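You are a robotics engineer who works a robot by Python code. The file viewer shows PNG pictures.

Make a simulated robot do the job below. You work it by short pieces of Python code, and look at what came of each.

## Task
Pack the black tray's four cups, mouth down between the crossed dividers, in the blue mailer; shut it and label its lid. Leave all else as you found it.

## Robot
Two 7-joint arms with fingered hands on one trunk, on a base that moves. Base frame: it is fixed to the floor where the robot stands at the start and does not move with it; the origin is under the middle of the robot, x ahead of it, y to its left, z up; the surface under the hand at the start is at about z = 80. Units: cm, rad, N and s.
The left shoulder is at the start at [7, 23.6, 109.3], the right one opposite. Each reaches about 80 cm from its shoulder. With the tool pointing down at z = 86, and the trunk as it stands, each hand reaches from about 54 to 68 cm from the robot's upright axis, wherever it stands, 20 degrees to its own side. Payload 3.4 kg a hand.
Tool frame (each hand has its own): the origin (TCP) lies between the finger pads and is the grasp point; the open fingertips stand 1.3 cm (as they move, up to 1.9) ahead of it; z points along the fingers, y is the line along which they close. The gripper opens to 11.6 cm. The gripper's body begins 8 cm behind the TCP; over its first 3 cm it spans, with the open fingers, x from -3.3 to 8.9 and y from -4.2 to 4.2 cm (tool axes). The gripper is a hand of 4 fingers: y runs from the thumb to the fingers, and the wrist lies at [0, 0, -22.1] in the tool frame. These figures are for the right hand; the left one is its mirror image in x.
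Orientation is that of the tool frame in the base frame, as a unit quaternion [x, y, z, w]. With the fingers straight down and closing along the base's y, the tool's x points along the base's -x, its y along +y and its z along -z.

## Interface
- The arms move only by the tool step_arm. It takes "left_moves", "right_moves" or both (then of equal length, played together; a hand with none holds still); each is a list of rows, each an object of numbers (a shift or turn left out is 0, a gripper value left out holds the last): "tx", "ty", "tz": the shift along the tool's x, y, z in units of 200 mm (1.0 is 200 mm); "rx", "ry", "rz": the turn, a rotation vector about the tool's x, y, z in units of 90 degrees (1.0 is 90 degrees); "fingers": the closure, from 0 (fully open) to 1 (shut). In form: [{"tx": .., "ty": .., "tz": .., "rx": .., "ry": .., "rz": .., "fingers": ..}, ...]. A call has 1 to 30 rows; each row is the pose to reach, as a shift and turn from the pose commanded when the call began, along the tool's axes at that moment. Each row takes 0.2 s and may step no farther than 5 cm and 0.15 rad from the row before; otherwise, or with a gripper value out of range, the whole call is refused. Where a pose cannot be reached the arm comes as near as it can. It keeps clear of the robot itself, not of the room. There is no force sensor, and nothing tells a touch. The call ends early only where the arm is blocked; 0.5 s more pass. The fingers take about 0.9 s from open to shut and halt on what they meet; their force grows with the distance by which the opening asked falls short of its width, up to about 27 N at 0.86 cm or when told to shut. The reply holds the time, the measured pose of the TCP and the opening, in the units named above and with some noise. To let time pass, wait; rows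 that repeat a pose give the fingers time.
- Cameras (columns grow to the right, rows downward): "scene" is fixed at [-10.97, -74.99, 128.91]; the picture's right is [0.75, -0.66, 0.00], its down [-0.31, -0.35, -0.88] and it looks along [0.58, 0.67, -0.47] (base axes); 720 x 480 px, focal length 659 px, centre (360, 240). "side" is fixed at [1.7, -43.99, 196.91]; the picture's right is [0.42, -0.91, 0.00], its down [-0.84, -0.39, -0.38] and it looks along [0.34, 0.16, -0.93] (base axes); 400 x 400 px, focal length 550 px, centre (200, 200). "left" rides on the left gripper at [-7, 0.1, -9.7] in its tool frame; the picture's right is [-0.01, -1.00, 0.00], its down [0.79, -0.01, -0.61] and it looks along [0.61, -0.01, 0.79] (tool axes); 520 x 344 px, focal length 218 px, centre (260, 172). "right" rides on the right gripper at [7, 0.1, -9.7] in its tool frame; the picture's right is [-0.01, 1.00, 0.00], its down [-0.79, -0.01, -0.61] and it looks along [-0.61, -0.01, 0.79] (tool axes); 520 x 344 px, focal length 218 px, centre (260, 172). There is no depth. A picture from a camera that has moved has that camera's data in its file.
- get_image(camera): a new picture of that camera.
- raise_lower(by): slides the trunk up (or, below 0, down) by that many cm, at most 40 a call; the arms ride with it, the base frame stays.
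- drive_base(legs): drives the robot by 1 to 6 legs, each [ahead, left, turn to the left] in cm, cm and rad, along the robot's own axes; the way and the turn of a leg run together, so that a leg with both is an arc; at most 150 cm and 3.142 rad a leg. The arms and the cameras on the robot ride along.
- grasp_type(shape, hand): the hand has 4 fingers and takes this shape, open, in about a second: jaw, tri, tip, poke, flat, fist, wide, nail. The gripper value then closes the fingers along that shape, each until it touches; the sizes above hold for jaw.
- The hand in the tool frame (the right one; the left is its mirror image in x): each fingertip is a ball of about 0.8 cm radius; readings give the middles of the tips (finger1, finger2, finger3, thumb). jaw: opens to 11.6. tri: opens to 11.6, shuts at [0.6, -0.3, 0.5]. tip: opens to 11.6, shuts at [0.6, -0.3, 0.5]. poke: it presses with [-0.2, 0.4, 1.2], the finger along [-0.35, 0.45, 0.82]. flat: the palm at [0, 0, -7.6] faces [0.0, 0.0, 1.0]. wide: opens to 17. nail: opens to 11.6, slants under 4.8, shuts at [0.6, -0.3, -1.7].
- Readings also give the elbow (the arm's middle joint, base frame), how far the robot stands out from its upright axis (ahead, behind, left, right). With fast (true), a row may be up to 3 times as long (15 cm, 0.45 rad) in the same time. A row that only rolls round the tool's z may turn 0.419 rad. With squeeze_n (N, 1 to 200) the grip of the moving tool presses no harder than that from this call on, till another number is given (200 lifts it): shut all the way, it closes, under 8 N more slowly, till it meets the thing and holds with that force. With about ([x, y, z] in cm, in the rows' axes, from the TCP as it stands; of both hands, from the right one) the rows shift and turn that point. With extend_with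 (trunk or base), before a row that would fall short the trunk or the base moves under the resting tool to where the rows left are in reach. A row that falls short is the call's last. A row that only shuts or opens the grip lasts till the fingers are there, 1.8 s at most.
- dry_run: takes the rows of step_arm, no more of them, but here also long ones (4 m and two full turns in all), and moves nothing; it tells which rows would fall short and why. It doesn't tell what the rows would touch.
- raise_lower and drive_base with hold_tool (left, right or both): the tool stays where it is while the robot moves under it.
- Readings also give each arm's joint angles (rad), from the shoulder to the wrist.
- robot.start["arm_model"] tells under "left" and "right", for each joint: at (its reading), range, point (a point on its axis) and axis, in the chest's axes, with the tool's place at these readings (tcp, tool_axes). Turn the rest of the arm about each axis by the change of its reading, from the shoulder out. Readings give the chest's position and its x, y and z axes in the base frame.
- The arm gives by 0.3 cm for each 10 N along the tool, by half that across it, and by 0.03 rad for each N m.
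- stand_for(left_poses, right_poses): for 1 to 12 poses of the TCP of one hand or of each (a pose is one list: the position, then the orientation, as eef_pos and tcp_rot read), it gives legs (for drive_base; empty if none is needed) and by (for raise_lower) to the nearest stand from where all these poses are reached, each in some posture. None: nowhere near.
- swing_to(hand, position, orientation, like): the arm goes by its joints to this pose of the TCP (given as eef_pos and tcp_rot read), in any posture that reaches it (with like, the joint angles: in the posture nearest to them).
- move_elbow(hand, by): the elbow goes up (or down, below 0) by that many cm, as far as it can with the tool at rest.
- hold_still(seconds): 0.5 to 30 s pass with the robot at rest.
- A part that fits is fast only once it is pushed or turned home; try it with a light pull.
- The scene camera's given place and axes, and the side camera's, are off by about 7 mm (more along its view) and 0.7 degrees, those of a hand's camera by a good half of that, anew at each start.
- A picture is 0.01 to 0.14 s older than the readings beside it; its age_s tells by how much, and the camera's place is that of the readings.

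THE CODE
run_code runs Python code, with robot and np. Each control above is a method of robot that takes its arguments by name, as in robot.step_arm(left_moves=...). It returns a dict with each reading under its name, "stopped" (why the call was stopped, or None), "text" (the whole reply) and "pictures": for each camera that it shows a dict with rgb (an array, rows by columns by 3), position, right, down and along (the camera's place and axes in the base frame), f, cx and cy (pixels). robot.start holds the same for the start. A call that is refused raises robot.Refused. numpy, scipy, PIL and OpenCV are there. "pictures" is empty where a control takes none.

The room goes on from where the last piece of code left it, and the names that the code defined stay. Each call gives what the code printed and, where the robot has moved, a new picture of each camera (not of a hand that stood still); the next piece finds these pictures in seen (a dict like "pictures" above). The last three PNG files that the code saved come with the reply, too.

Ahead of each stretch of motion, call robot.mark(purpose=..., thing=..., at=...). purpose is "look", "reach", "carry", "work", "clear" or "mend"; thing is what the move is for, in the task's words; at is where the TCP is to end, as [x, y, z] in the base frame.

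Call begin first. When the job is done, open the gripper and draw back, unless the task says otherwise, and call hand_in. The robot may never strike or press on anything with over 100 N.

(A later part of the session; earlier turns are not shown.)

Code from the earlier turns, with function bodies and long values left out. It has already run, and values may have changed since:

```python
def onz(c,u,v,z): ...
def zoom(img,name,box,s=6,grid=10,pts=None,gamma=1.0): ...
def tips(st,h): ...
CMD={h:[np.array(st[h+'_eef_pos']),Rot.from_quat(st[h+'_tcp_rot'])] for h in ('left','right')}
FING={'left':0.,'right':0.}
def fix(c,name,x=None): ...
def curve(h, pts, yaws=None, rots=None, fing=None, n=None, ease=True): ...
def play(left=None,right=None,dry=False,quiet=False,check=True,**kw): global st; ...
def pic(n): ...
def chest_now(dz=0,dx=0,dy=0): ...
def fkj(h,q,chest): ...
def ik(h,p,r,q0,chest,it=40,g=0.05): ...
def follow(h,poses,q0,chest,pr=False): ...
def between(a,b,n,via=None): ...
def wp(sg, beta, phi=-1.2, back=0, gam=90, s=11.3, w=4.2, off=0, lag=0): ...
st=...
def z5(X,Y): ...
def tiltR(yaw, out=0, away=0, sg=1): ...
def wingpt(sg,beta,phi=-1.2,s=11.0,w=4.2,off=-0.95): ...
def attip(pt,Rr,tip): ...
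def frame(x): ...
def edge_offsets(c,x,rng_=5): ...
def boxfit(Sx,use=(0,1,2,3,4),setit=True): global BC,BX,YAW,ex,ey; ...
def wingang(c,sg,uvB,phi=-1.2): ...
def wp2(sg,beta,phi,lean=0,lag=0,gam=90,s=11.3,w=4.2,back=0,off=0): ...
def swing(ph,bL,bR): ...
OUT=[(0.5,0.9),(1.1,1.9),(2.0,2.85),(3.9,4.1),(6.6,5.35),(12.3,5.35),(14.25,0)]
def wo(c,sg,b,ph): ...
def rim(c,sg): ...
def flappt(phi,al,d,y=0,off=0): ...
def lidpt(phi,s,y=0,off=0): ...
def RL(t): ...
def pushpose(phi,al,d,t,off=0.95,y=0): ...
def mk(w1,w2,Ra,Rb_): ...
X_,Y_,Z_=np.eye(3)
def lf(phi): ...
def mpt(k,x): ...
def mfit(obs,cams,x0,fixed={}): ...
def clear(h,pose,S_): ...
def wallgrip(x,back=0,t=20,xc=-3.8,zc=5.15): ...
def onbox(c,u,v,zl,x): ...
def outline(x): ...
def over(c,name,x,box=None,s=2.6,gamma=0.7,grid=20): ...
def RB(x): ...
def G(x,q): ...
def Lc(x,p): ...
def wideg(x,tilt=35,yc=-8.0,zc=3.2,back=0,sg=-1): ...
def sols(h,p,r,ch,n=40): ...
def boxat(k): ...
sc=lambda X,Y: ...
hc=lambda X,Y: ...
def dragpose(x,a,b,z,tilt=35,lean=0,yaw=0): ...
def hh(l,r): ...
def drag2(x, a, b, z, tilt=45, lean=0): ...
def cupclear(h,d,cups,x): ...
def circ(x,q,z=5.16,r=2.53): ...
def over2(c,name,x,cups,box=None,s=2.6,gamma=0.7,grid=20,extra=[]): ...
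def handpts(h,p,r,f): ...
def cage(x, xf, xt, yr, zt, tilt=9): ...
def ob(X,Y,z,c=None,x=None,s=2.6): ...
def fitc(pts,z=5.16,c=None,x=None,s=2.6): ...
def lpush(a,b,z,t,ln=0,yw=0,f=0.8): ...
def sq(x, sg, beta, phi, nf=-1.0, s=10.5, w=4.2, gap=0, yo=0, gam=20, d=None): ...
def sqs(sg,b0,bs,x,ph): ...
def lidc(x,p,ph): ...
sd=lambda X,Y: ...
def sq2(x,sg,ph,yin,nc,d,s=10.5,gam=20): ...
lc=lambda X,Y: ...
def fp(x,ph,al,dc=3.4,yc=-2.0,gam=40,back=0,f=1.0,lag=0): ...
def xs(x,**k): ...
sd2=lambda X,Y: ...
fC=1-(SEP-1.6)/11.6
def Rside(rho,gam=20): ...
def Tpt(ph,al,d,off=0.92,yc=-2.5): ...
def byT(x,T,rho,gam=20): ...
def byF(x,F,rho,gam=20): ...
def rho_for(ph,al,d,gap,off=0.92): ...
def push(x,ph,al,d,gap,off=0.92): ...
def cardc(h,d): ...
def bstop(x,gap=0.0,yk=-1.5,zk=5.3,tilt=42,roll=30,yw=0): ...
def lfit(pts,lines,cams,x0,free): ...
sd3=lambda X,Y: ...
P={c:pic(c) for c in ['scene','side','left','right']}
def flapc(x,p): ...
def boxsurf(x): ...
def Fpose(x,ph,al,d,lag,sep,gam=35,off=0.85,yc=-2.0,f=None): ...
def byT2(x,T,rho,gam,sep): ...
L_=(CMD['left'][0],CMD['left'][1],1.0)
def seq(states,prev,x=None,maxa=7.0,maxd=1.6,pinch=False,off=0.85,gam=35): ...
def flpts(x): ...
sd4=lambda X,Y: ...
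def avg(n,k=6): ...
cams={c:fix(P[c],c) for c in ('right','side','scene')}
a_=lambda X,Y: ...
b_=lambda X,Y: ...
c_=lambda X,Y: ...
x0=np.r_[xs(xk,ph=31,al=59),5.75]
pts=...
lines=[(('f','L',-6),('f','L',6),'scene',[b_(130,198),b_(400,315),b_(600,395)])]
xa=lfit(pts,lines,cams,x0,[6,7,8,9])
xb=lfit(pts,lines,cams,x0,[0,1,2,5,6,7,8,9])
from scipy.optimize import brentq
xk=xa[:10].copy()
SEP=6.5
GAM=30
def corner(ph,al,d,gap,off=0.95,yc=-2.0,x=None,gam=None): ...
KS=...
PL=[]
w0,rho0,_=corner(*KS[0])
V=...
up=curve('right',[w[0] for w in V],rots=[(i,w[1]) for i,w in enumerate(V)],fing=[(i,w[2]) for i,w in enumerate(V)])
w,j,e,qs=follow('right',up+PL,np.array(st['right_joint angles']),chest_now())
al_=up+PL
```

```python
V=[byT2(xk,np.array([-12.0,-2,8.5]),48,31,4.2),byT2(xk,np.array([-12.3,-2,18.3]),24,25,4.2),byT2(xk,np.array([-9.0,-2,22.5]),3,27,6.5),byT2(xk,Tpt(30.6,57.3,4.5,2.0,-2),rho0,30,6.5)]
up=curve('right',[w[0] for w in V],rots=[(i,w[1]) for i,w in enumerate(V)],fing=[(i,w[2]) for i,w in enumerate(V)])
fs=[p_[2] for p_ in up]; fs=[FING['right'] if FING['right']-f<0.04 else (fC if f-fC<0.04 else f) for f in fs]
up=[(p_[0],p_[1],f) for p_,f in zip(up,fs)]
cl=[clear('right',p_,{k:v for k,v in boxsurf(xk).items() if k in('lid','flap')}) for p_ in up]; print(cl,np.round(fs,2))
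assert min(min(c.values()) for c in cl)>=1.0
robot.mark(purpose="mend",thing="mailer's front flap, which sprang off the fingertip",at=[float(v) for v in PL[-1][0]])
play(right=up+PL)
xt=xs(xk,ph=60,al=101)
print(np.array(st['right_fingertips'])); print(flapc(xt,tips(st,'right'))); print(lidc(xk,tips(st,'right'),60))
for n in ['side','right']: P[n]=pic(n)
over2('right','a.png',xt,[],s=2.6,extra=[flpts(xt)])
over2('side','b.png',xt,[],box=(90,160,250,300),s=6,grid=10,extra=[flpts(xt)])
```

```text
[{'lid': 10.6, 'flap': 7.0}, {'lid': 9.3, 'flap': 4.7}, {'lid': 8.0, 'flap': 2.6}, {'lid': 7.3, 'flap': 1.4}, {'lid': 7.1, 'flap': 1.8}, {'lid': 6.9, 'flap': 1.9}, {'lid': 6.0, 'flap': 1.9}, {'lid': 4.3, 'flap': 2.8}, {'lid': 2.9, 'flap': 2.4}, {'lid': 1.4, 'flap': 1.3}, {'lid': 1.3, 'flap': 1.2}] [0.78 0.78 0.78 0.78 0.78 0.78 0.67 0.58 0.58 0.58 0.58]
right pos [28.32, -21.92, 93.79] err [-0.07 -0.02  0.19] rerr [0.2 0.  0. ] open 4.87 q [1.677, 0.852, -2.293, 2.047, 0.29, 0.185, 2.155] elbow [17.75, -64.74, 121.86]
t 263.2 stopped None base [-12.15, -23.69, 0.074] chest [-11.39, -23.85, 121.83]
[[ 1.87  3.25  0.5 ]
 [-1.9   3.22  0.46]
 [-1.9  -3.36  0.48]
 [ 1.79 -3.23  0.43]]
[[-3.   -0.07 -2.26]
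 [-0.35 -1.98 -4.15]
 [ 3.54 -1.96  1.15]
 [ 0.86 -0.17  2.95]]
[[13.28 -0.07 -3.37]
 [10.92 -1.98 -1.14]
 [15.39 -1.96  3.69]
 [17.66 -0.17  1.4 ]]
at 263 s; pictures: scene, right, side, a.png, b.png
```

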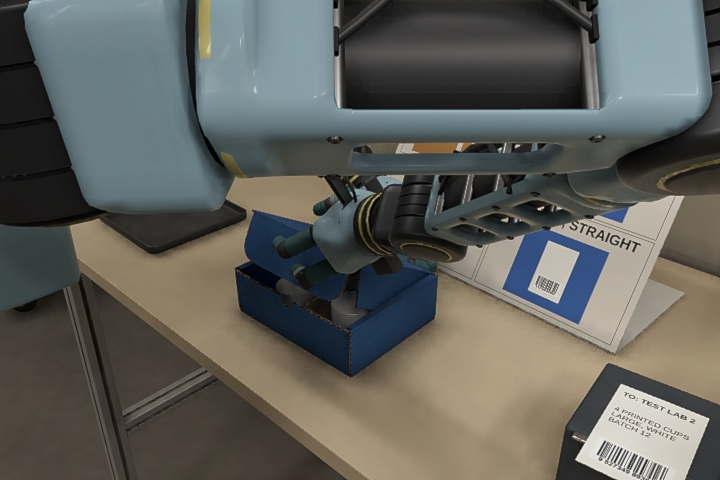

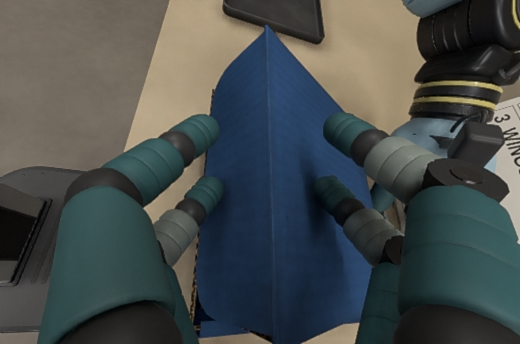

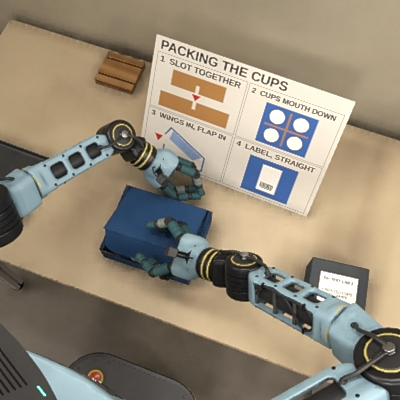

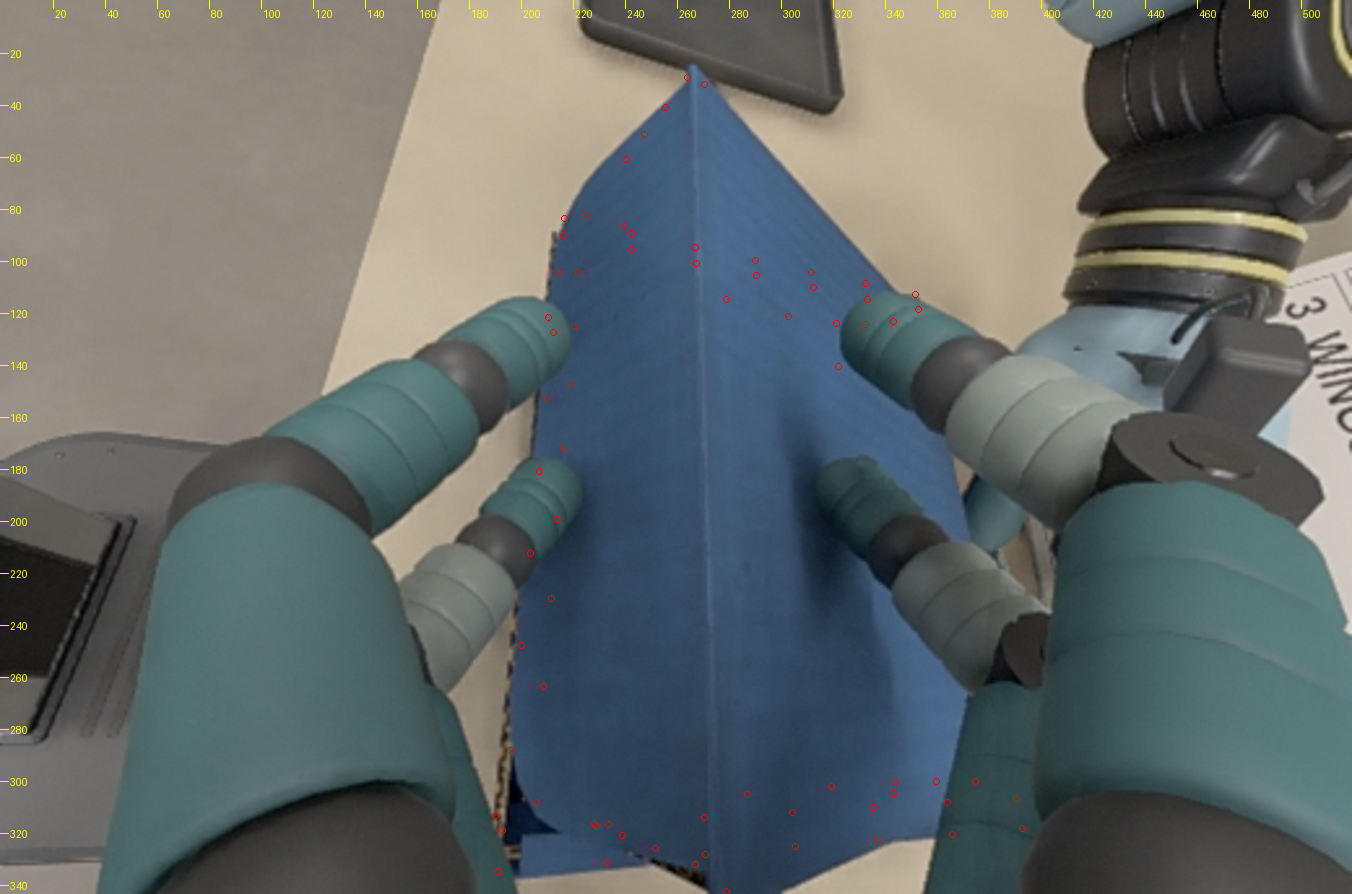

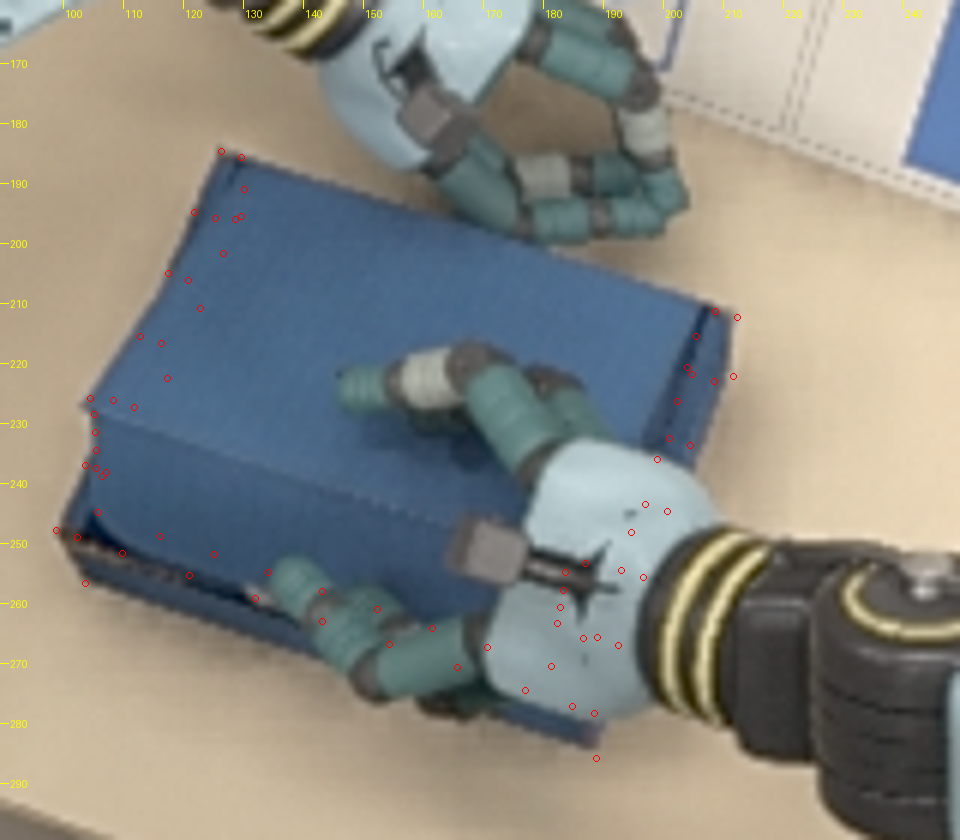

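```python
P['scene']=pic('scene')
cams={c:fix(P[c],c) for c in ('right','side','scene')}
x0=np.r_[xs(xk,ph=60,al=97),5.75]
pts=[(('l',14.93,8.75),'side',np.array(sd4(83,405))),(('l',14.93,8.75),'right',np.array(hc(692,69)))]
lines=[(('f','L',-6),('f','L',6),'right',[hc(561,245),hc(540,440),hc(516,690)]),
       (('f',0,-6),('f',0,6),'right',[hc(694,150),hc(703,440),hc(713,850)]),
       (('f',0,-6),('f',0,6),'side',[sd4(200,443),sd4(440,518)]),
       (('f','L',-6),('f','L',6),'side',[sd4(140,551),sd4(230,582)]),
       (('b',-7.9,-8,6.37),('b',-7.9,8,6.37),'right',[hc(554,245),hc(512,650),hc(502,800)])]
xa=lfit(pts,lines,cams,x0,[6,9])
xb=lfit(pts,lines,cams,x0,[0,2,6,9])
for x in (xa,xb):
    print(flapc(x,tips(st,'right'))[2],lidc(x,tips(st,'right'),x[6])[1],Lc(x,tips(st,'right'))[2].round(2))
    tp=Lc(x,mpt(('f',x[10],0),x)); R_=np.hypot(tp[0]-7.62,tp[2]-6.37); print(tp.round(2),'R',R_.round(2),'entry x',(7.62-R_).round(2))
over2('scene','a.png',xa[:10],[],box=(225,190,445,390),s=5.5,grid=20,gamma=0.55,extra=[flpts(xa)])
```

```text
[ 33.06 -20.03  80.13   0.     0.     5.45  58.98  89.07  88.    93.18
   5.75]
[-0.  -0.1  1.2 -4.1  0.4  0.   0.7 -1.   0.4  1.4  0.3  2.  -1.7 -1.8
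 -0.9 -0.5  1.7]
[ 33.07 -20.03  79.7    0.     0.     5.45  58.24  89.07  88.    92.79
   5.75]
[ 0.4 -0.1  1.5  0.2  0.3 -0.   0.7 -1.3  0.1  1.  -0.   1.7 -1.3 -1.4
 -0.9 -0.5  1.8]
[ 3.94 -1.96  0.61] [10.94 -1.98 -0.94] [-7.55 -1.96 10.87]
[-7.86  0.    8.98] R 15.7 entry x -8.08
[ 3.77 -1.96  0.75] [11.18 -1.98 -1.16] [-7.56 -1.96 11.29]
[-7.86  0.    9.2 ] R 15.74 entry x -8.12
at 263 s; pictures: a.png
```

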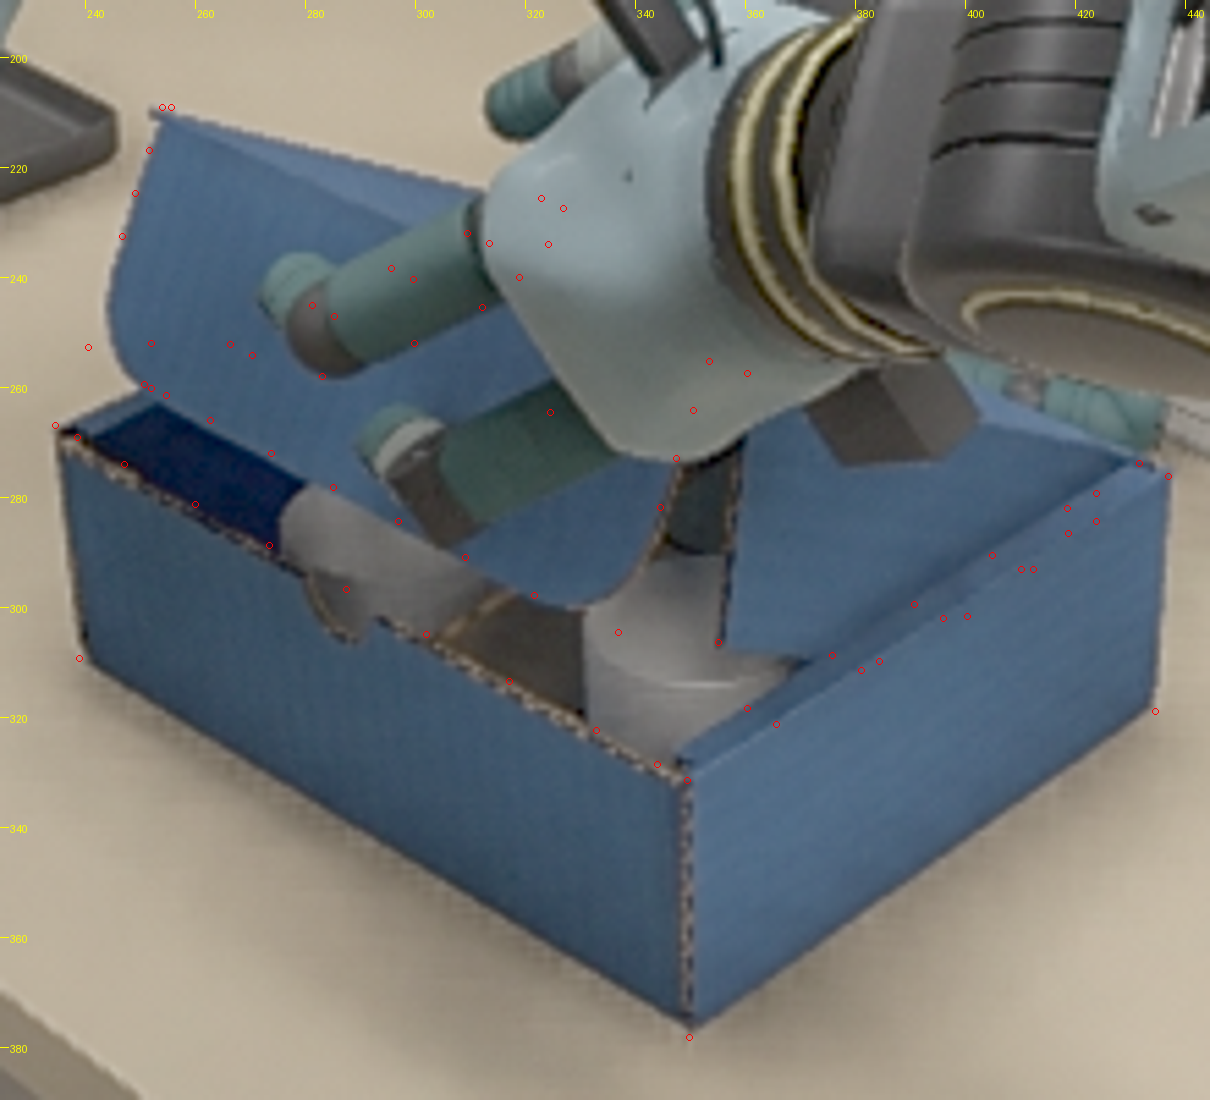

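```python
def corner2(ph,al,d,nF=0.75,off=0.61,yc=-2.0):
    T=Tpt(ph,al,d,off,yc); H,sh,n=lf(ph); S2=6.58
    rho=brentq(lambda r: -(T-S2*lf(r)[2]-H)@n-nF,ph-88,ph+10)
    p,r,f=byT2(xk,T+COR,rho,30,SEP); return (p,r,fC),rho
Tn=Lc(xk,CMD['right'][0]+CMD['right'][1].apply([-1.9,-SEP/2,0.42])); Ta=Lc(xk,tips(st,'right')[2]); COR=(Tn-Ta)*[1,0,1]; print(Tn,Ta,COR)
KS=[(61,97.5,3.9,0.85),(63.5,101.3,3.85,0.75),(66,101.3,3.85,0.72)]
PL=[]
for s in KS+[(69,101,3.85,0.72),(71.5,100.5,3.85,0.72)]:
    w,rho=corner2(*s); PL.append(w); tp=Lc(xk,mpt(('f',5.75,0),xs(xk,ph=s[0],al=s[1])))
    print(s,round(rho,1),w[0].round(2),tp.round(2),clear('right',w,{k:v for k,v in boxsurf(xs(xk,ph=s[0],al=s[1])).items() if k in('lid','flap','Rw','front','Rwall')}))
robot.mark(purpose="work",thing="tuck the flap into the mailer",at=[float(v) for v in PL[2][0]])
play(right=PL[:3])
xt=xs(xk,ph=66,al=101.3)
print(np.array(st['right_fingertips'])); print(flapc(xt,tips(st,'right'))); print(lidc(xk,tips(st,'right'),66))
for n in ['side','right','scene']: P[n]=pic(n)
over2('right','a.png',xt,[],s=2.6,extra=[flpts(xt)])
over2('side','b.png',xt,[],box=(90,160,250,300),s=6,grid=10,extra=[flpts(xt)])
over2('scene','c.png',xt,[],box=(225,190,445,390),s=5.5,grid=20,gamma=0.55,extra=[flpts(xt)])
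```

```text
[-7.38004728 -2.         10.74042287] [-7.55187891 -1.95811122 10.86540154] [ 0.17183163 -0.         -0.12497866]
(61, 97.5, 3.9, 0.85) 17.8 [ 28.48 -21.89  92.97] [-7.55  0.    8.26] {'lid': -0.0, 'flap': -0.3, 'Rw': 2.1, 'front': 3.0, 'Rwall': 5.4}
(63.5, 101.3, 3.85, 0.75) 18.4 [ 28.55 -21.88  92.27] [-7.25 -0.    7.48] {'lid': -0.1, 'flap': -0.3, 'Rw': 1.8, 'front': 2.3, 'Rwall': 4.7}
(66, 101.3, 3.85, 0.72) 20.5 [ 28.32 -21.9   91.7 ] [-7.28 -0.    6.83] {'lid': -0.2, 'flap': -0.3, 'Rw': 1.8, 'front': 1.6, 'Rwall': 4.2}
(69, 101, 3.85, 0.72) 23.5 [ 28.04 -21.93  91.04] [-7.32 -0.    6.06] {'lid': -0.2, 'flap': -0.3, 'Rw': 1.8, 'front': 0.8, 'Rwall': 3.6}
(71.5, 100.5, 3.85, 0.72) 26.1 [ 27.82 -21.95  90.48] [-7.34 -0.    5.41] {'lid': -0.2, 'flap': -0.3, 'Rw': 1.9, 'front': 0.2, 'Rwall': 3.1}
right pos [28.14, -22.05, 91.78] err [-0.18 -0.15  0.08] rerr [0.1 0.2 0.3] open 4.9 q [1.548, 0.873, -2.217, 2.021, 0.26, 0.155, 2.059] elbow [17.5, -64.96, 119.66]
t 264.3 stopped None base [-12.15, -23.69, 0.074] chest [-11.41, -23.86, 121.83]
[[ 1.87  3.25  0.5 ]
 [-1.85  3.31  0.54]
 [-1.9  -3.36  0.48]
 [ 1.79 -3.23  0.43]]
[[-2.35 -0.17 -3.05]
 [ 0.33 -1.98 -4.88]
 [ 3.98 -2.09  0.7 ]
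 [ 1.21 -0.3   2.36]]
[[12.4  -0.17 -2.9 ]
 [10.08 -1.98 -0.63]
 [14.84 -2.09  4.04]
 [17.01 -0.3   1.65]]
at 264 s; pictures: scene, right, side, a.png, b.png, c.png
```

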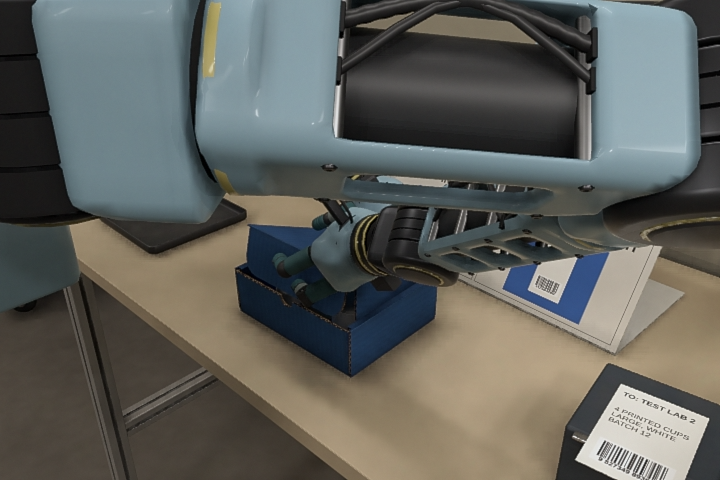

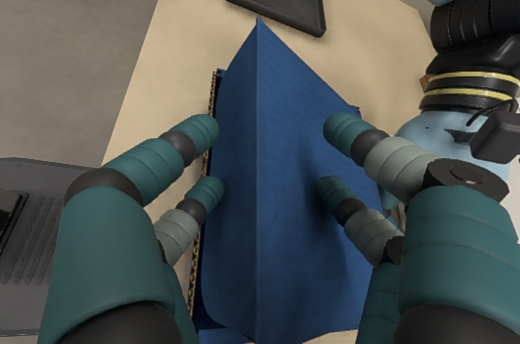

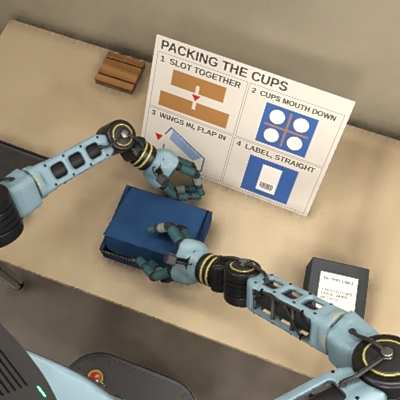

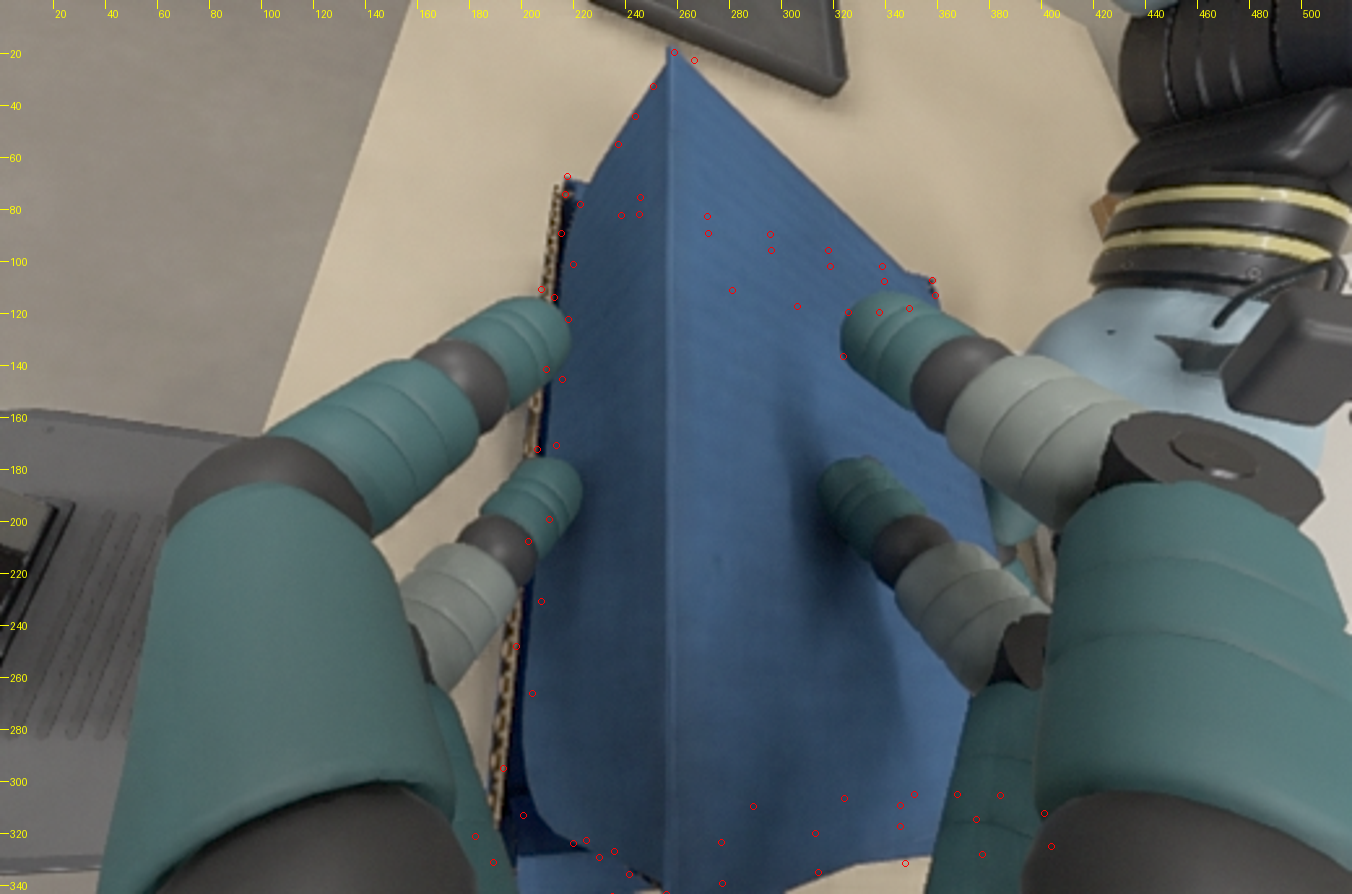

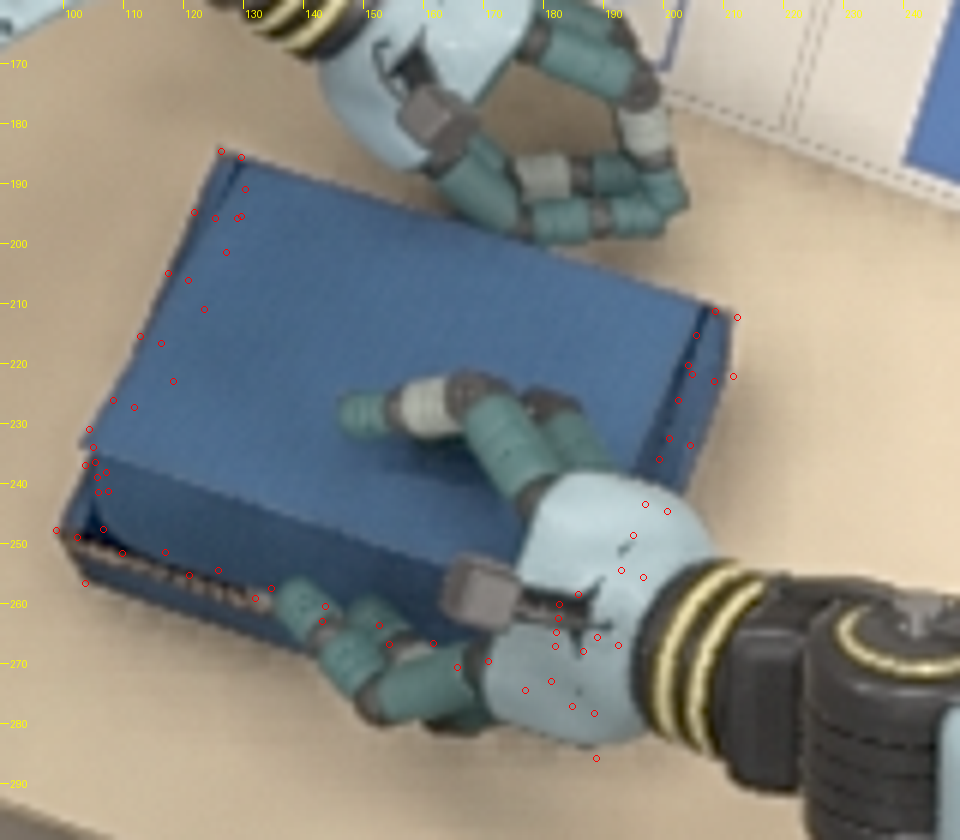

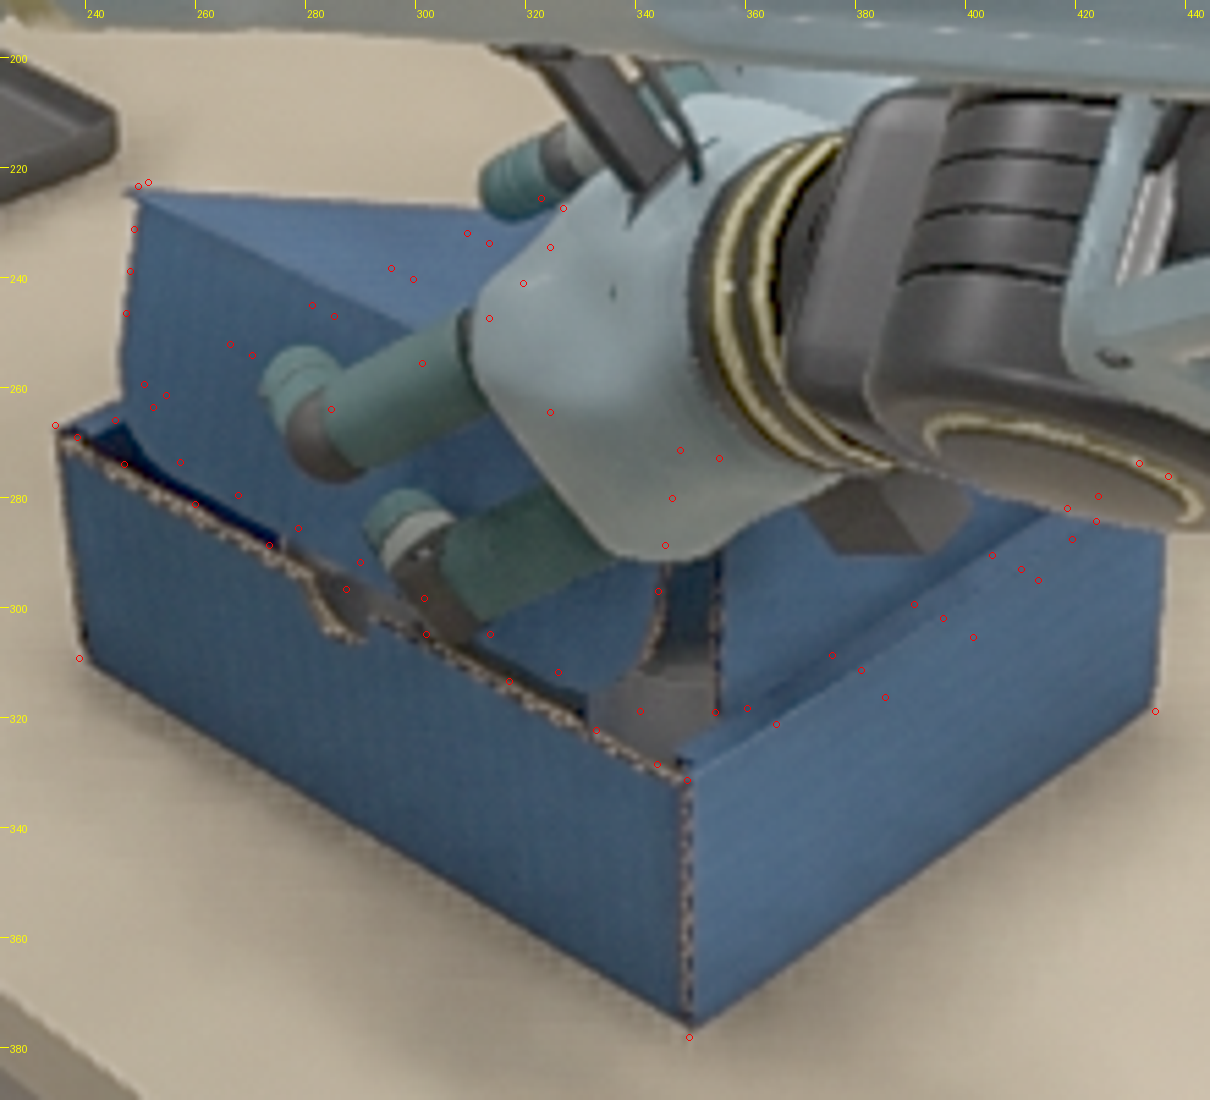

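```python
PL=[corner2(68.5,102,3.85,0.72)[0],corner2(71.3,101.5,3.8,0.72)[0]]
robot.mark(purpose="work",thing="tuck the flap into the mailer",at=[float(v) for v in PL[-1][0]])
play(right=PL)
xt=xs(xk,ph=71.8,al=99.5)
print(np.array(st['right_fingertips'])); print(flapc(xt,tips(st,'right'))); print(lidc(xk,tips(st,'right'),71.8)); print(Lc(xk,tips(st,'right')).round(2))
for n in ['side','right','scene']: P[n]=pic(n)
over2('right','a.png',xt,[],s=2.6,extra=[flpts(xt)])
over2('scene','c.png',xt,[],box=(225,190,445,390),s=5.5,grid=20,gamma=0.55,extra=[flpts(xt)])
```

```text
right pos [27.95, -21.96, 90.58] err [ 0.01 -0.02  0.05] rerr [-0.1  0.  -0.2] open 4.85 q [1.395, 0.916, -2.1, 2.033, 0.216, 0.093, 1.941] elbow [16.2, -65.66, 117.25]
t 265.3 stopped None base [-12.15, -23.69, 0.074] chest [-11.4, -23.87, 121.83]
[[ 1.87  3.25  0.5 ]
 [-1.92  3.45  0.44]
 [-1.9  -3.33  0.53]
 [ 1.79 -3.23  0.43]]
[[-2.57 -0.07 -3.31]
 [ 0.02 -2.03 -5.28]
 [ 3.82 -1.92  0.33]
 [ 1.07 -0.16  2.06]]
[[12.09 -0.07 -3.08]
 [ 9.72 -2.03 -0.85]
 [14.63 -1.92  3.83]
 [16.78 -0.16  1.4 ]]
[[-2.91 -0.07 13.07]
 [-1.35 -2.03 10.22]
 [-7.47 -1.92  7.3 ]
 [-8.76 -0.16 10.28]]
at 265 s; pictures: scene, right, side, a.png, c.png
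```

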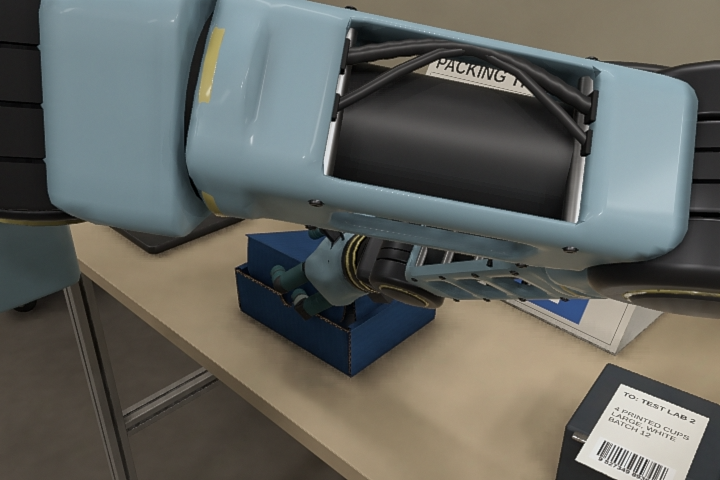

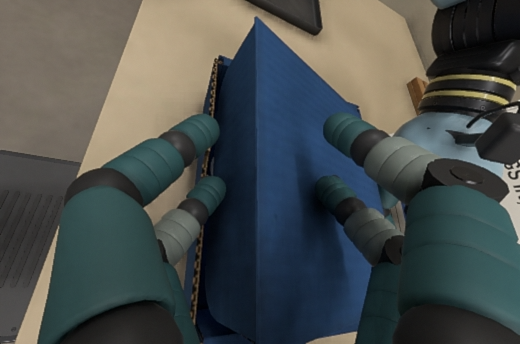

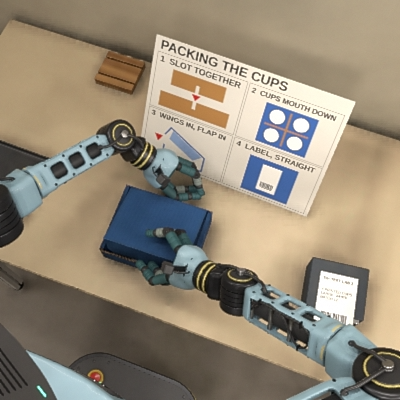

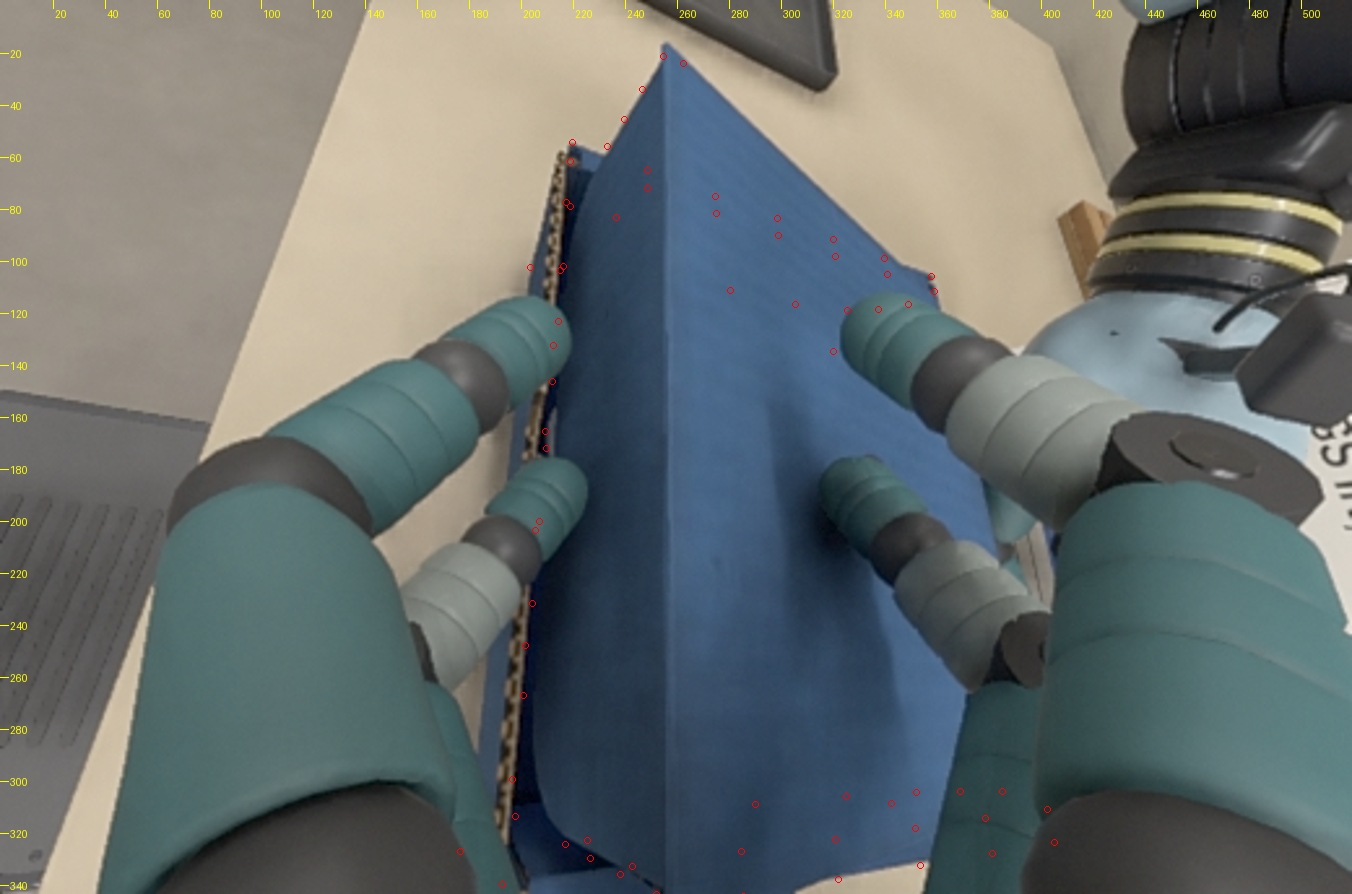

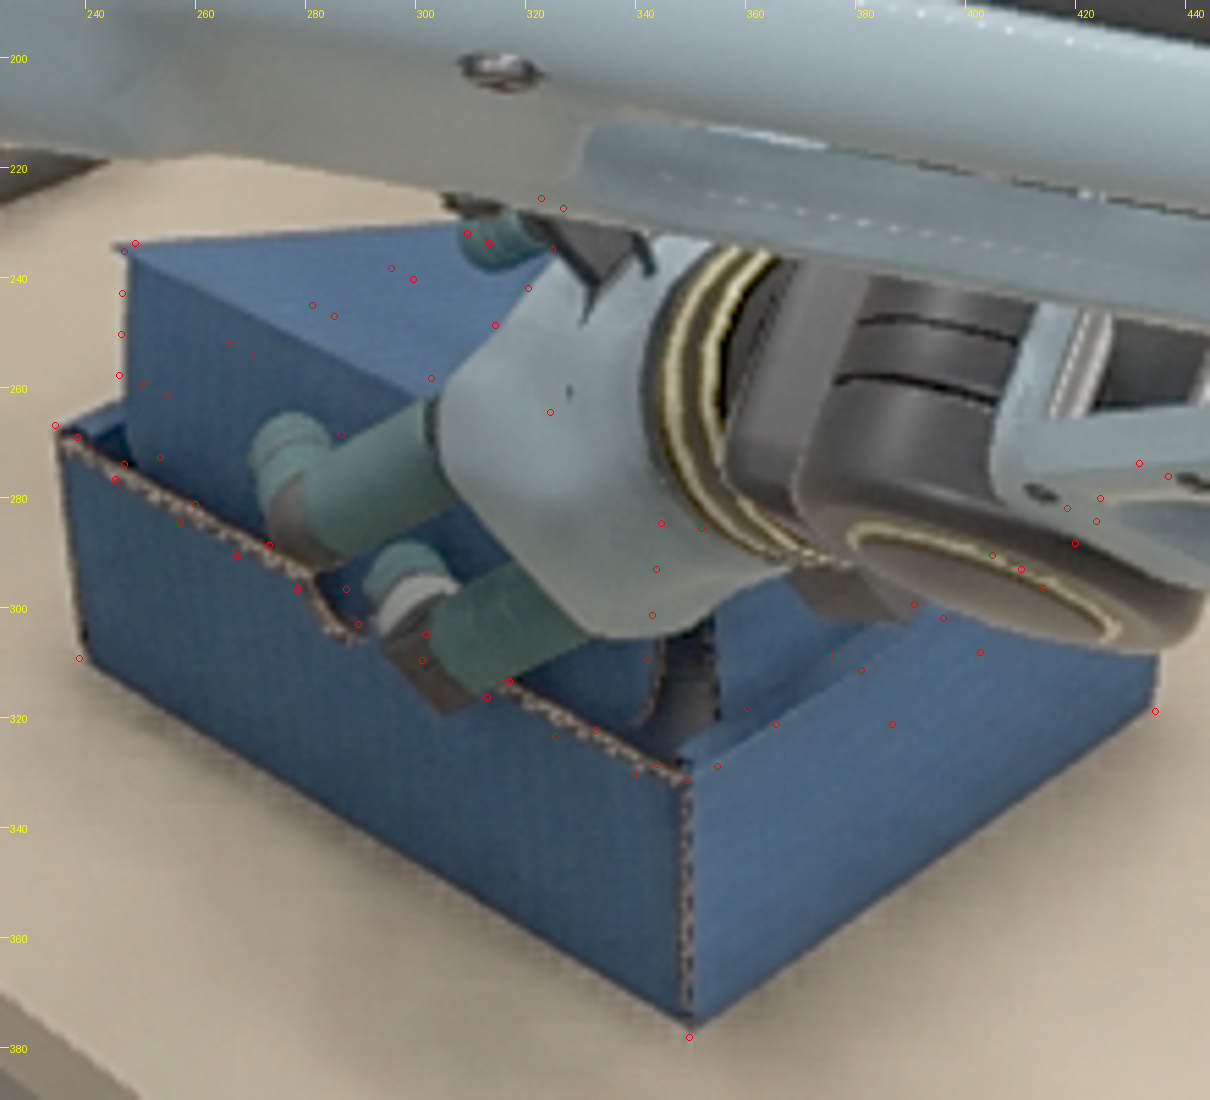

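```python
def onlid(ph,s,rho,nF=0.68,yc=-2.0,gam=30):
    H,sh,n=lf(ph); F=H+s*sh-nF*n+yc*Y_; r=Rside(rho,gam)
    return G(xk,F-r.apply([-1.9,SEP/2,0.42])),RB(xk)*r,fC
print(lidc(xk,np.array([CMD['right'][0]+CMD['right'][1].apply([-1.9,SEP/2,0.42])]),71.8))
def alw(ph):
    H,sh,n=lf(ph); f_=H+14.93*sh
    return brentq(lambda a:(f_+5.75*lf(ph+a)[1])[0]-np.interp((f_+5.75*lf(ph+a)[1])[2],[0,6.4],[-7.4,-7.75]),70,115)
KS=[(72.3,9.7,19),(73,9.7,12),(74.5,9.7,5),(77,9.7,-2),(80.5,9.7,-6),(84,9.7,-7),(87.5,9.7,-7),(90.3,9.7,-7)]
PL=[onlid(*s) for s in KS]
for s,w in zip(KS,PL):
    print(s,round(alw(s[0]),1),w[0].round(2),clear('right',w,{k:v for k,v in boxsurf(xs(xk,ph=s[0],al=alw(s[0]))).items() if k in('lid','flap','front','Rwall')}),hh(L_,w))
robot.mark(purpose="work",thing="shut the mailer's lid",at=[float(v) for v in PL[-1][0]])
play(right=PL)
xt=xs(xk,ph=90,al=90)
print(np.array(st['right_fingertips'])); print(Lc(xk,tips(st,'right')).round(2))
for n in ['side','right','scene']: P[n]=pic(n)
over2('right','a.png',xt,[],s=2.6)
over2('side','b.png',xt,[],box=(90,160,250,300),s=6,grid=10)
```

```text
[[ 9.88 -2.   -0.69]]
(72.3, 9.7, 19) 96.8 [ 28.13 -21.92  90.79] {'lid': -0.1, 'flap': -0.4, 'front': 0.7, 'Rwall': 3.7} 8.0
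(73, 9.7, 12) 96.8 [ 28.19 -21.91  91.13] {'lid': -0.1, 'flap': -0.0, 'front': 1.3, 'Rwall': 4.4} 7.5
(74.5, 9.7, 5) 96.6 [ 28.27 -21.91  91.31] {'lid': -0.1, 'flap': 0.2, 'front': 1.9, 'Rwall': 5.0} 6.9
(77, 9.7, -2) 96.1 [ 28.35 -21.9   91.31] {'lid': -0.1, 'flap': 0.4, 'front': 2.3, 'Rwall': 4.9} 6.5
(80.5, 9.7, -6) 94.9 [ 28.34 -21.9   90.96] {'lid': -0.1, 'flap': 0.5, 'front': 2.2, 'Rwall': 4.3} 6.3
(84, 9.7, -7) 93.1 [ 28.26 -21.91  90.43] {'lid': -0.1, 'flap': 0.7, 'front': 1.7, 'Rwall': 3.8} 6.4
(87.5, 9.7, -7) 90.8 [ 28.18 -21.92  89.84] {'lid': -0.1, 'flap': 0.9, 'front': 1.2, 'Rwall': 3.3} 6.6
(90.3, 9.7, -7) 88.5 [ 28.13 -21.92  89.37] {'lid': -0.1, 'flap': 1.1, 'front': 0.8, 'Rwall': 2.9} 6.8
right pos [28.08, -21.79, 89.45] err [-0.05  0.13  0.08] rerr [-0.1 -0.3 -0.2] open 4.79 q [1.716, 0.604, -2.473, 1.792, 0.424, 0.49, 2.466] elbow [21.41, -59.16, 123.2]
t 267.5 stopped None base [-12.15, -23.69, 0.074] chest [-11.35, -23.83, 121.83]
[[ 1.87  3.25  0.5 ]
 [-1.91  3.03  0.45]
 [-1.94 -3.22  0.41]
 [ 1.79 -3.23  0.43]]
[[-1.73  0.08 10.3 ]
 [-2.34 -1.86  7.1 ]
 [-8.54 -1.89  7.83]
 [-8.17  0.   11.02]]
at 267 s; pictures: scene, right, side, a.png, b.png
```

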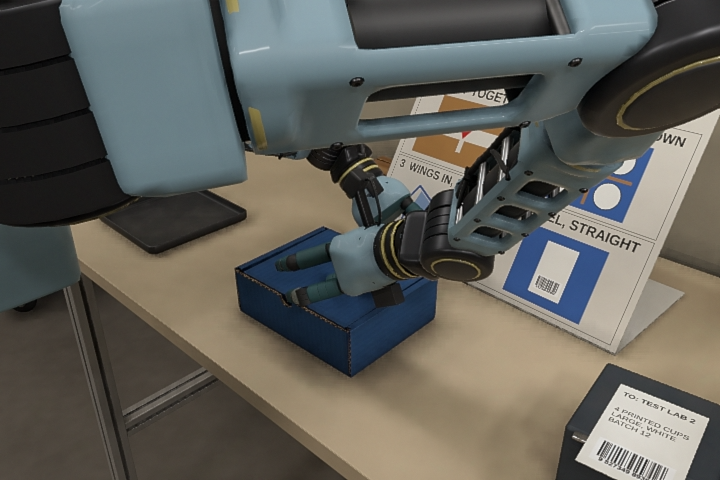

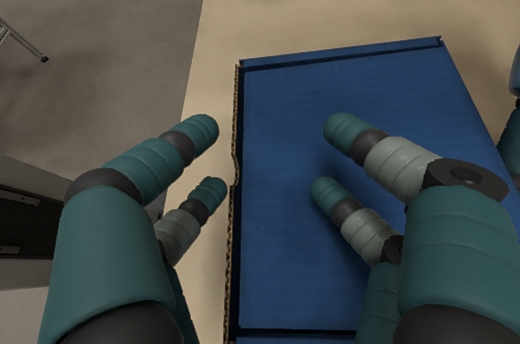

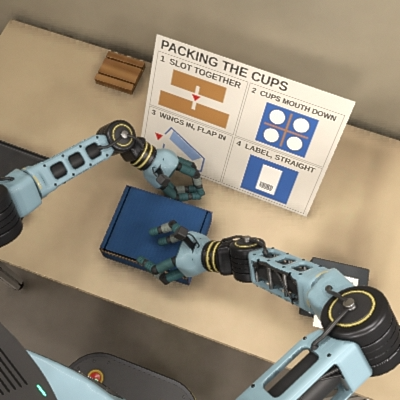

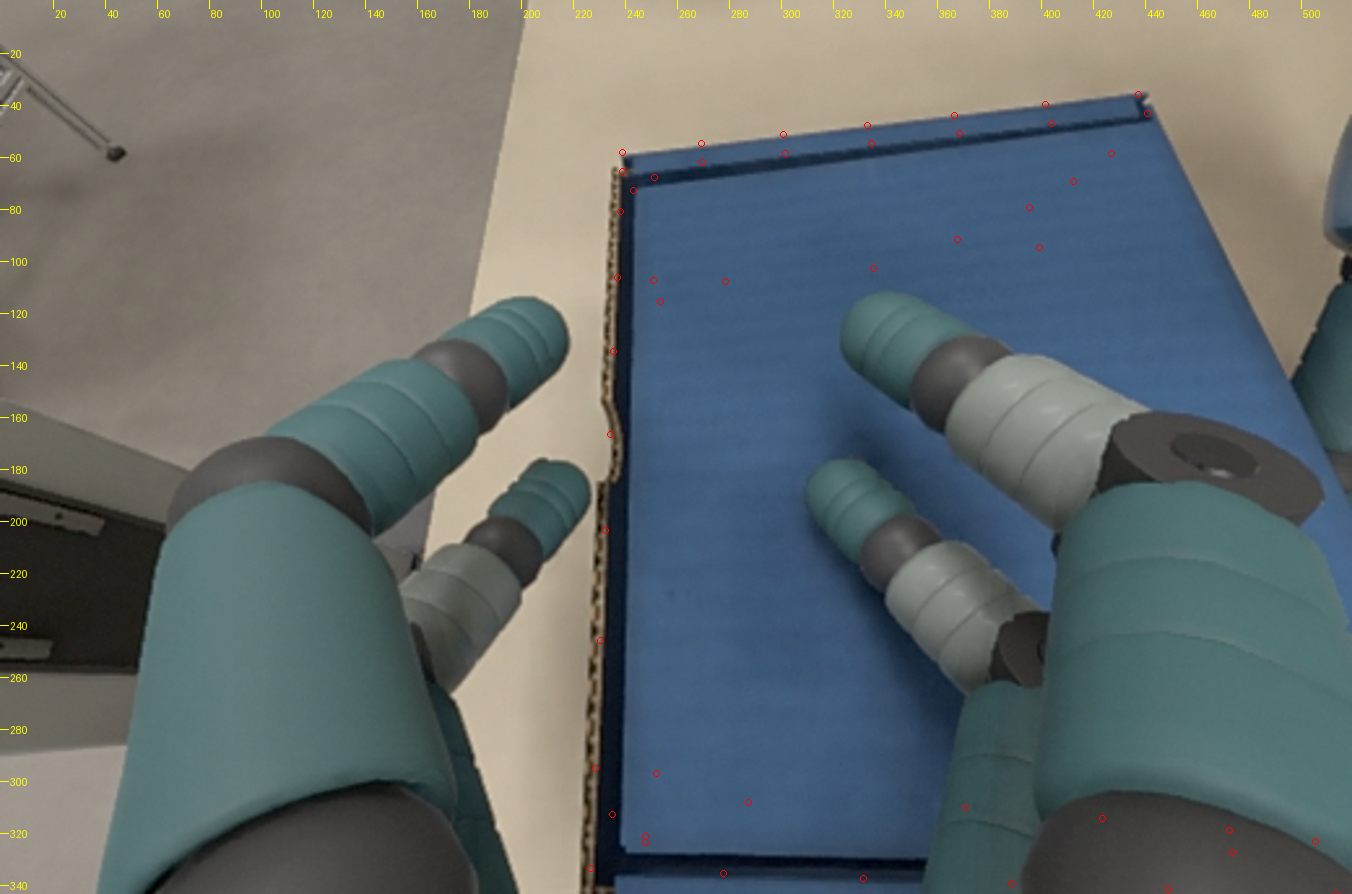

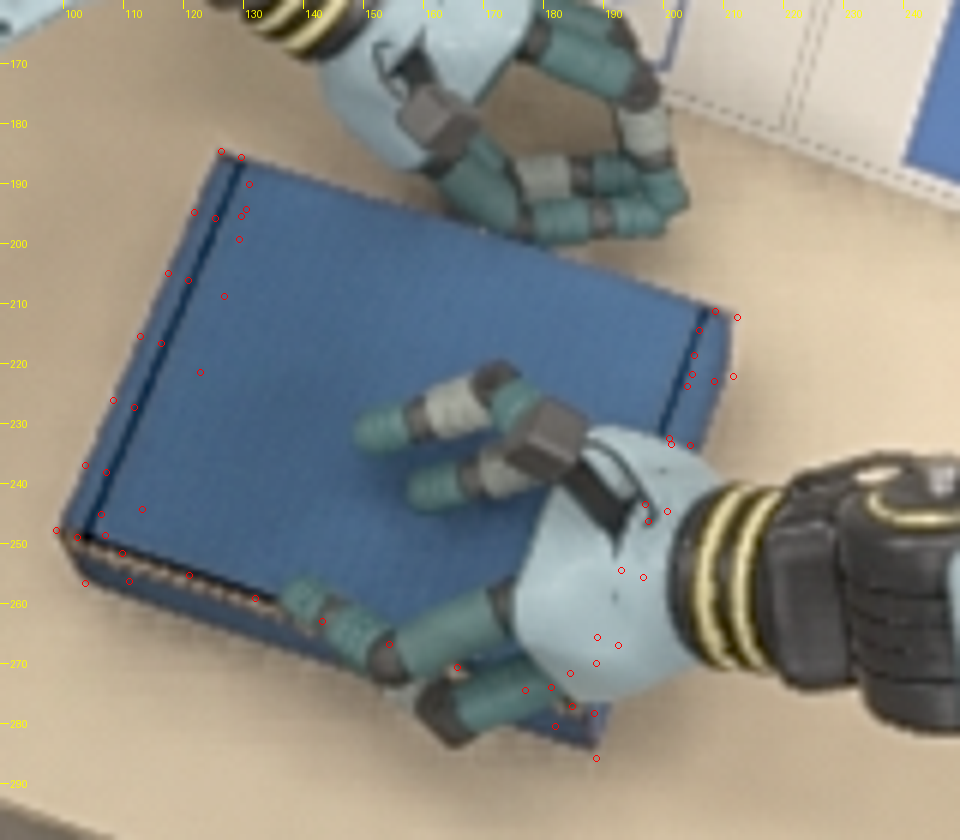

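```python
for n in ['scene','right']: P[n]=avg(n)
zoom(P['scene'],'a.png',(225,215,445,385),6,10,gamma=0.5)
cams={c:fix(P[c],c) for c in ('right','side','scene')}
over2('scene','b.png',xt,[],box=(225,215,445,385),s=6,grid=20,gamma=0.5)
```

```text
at 267 s; pictures: a.png, b.png
```

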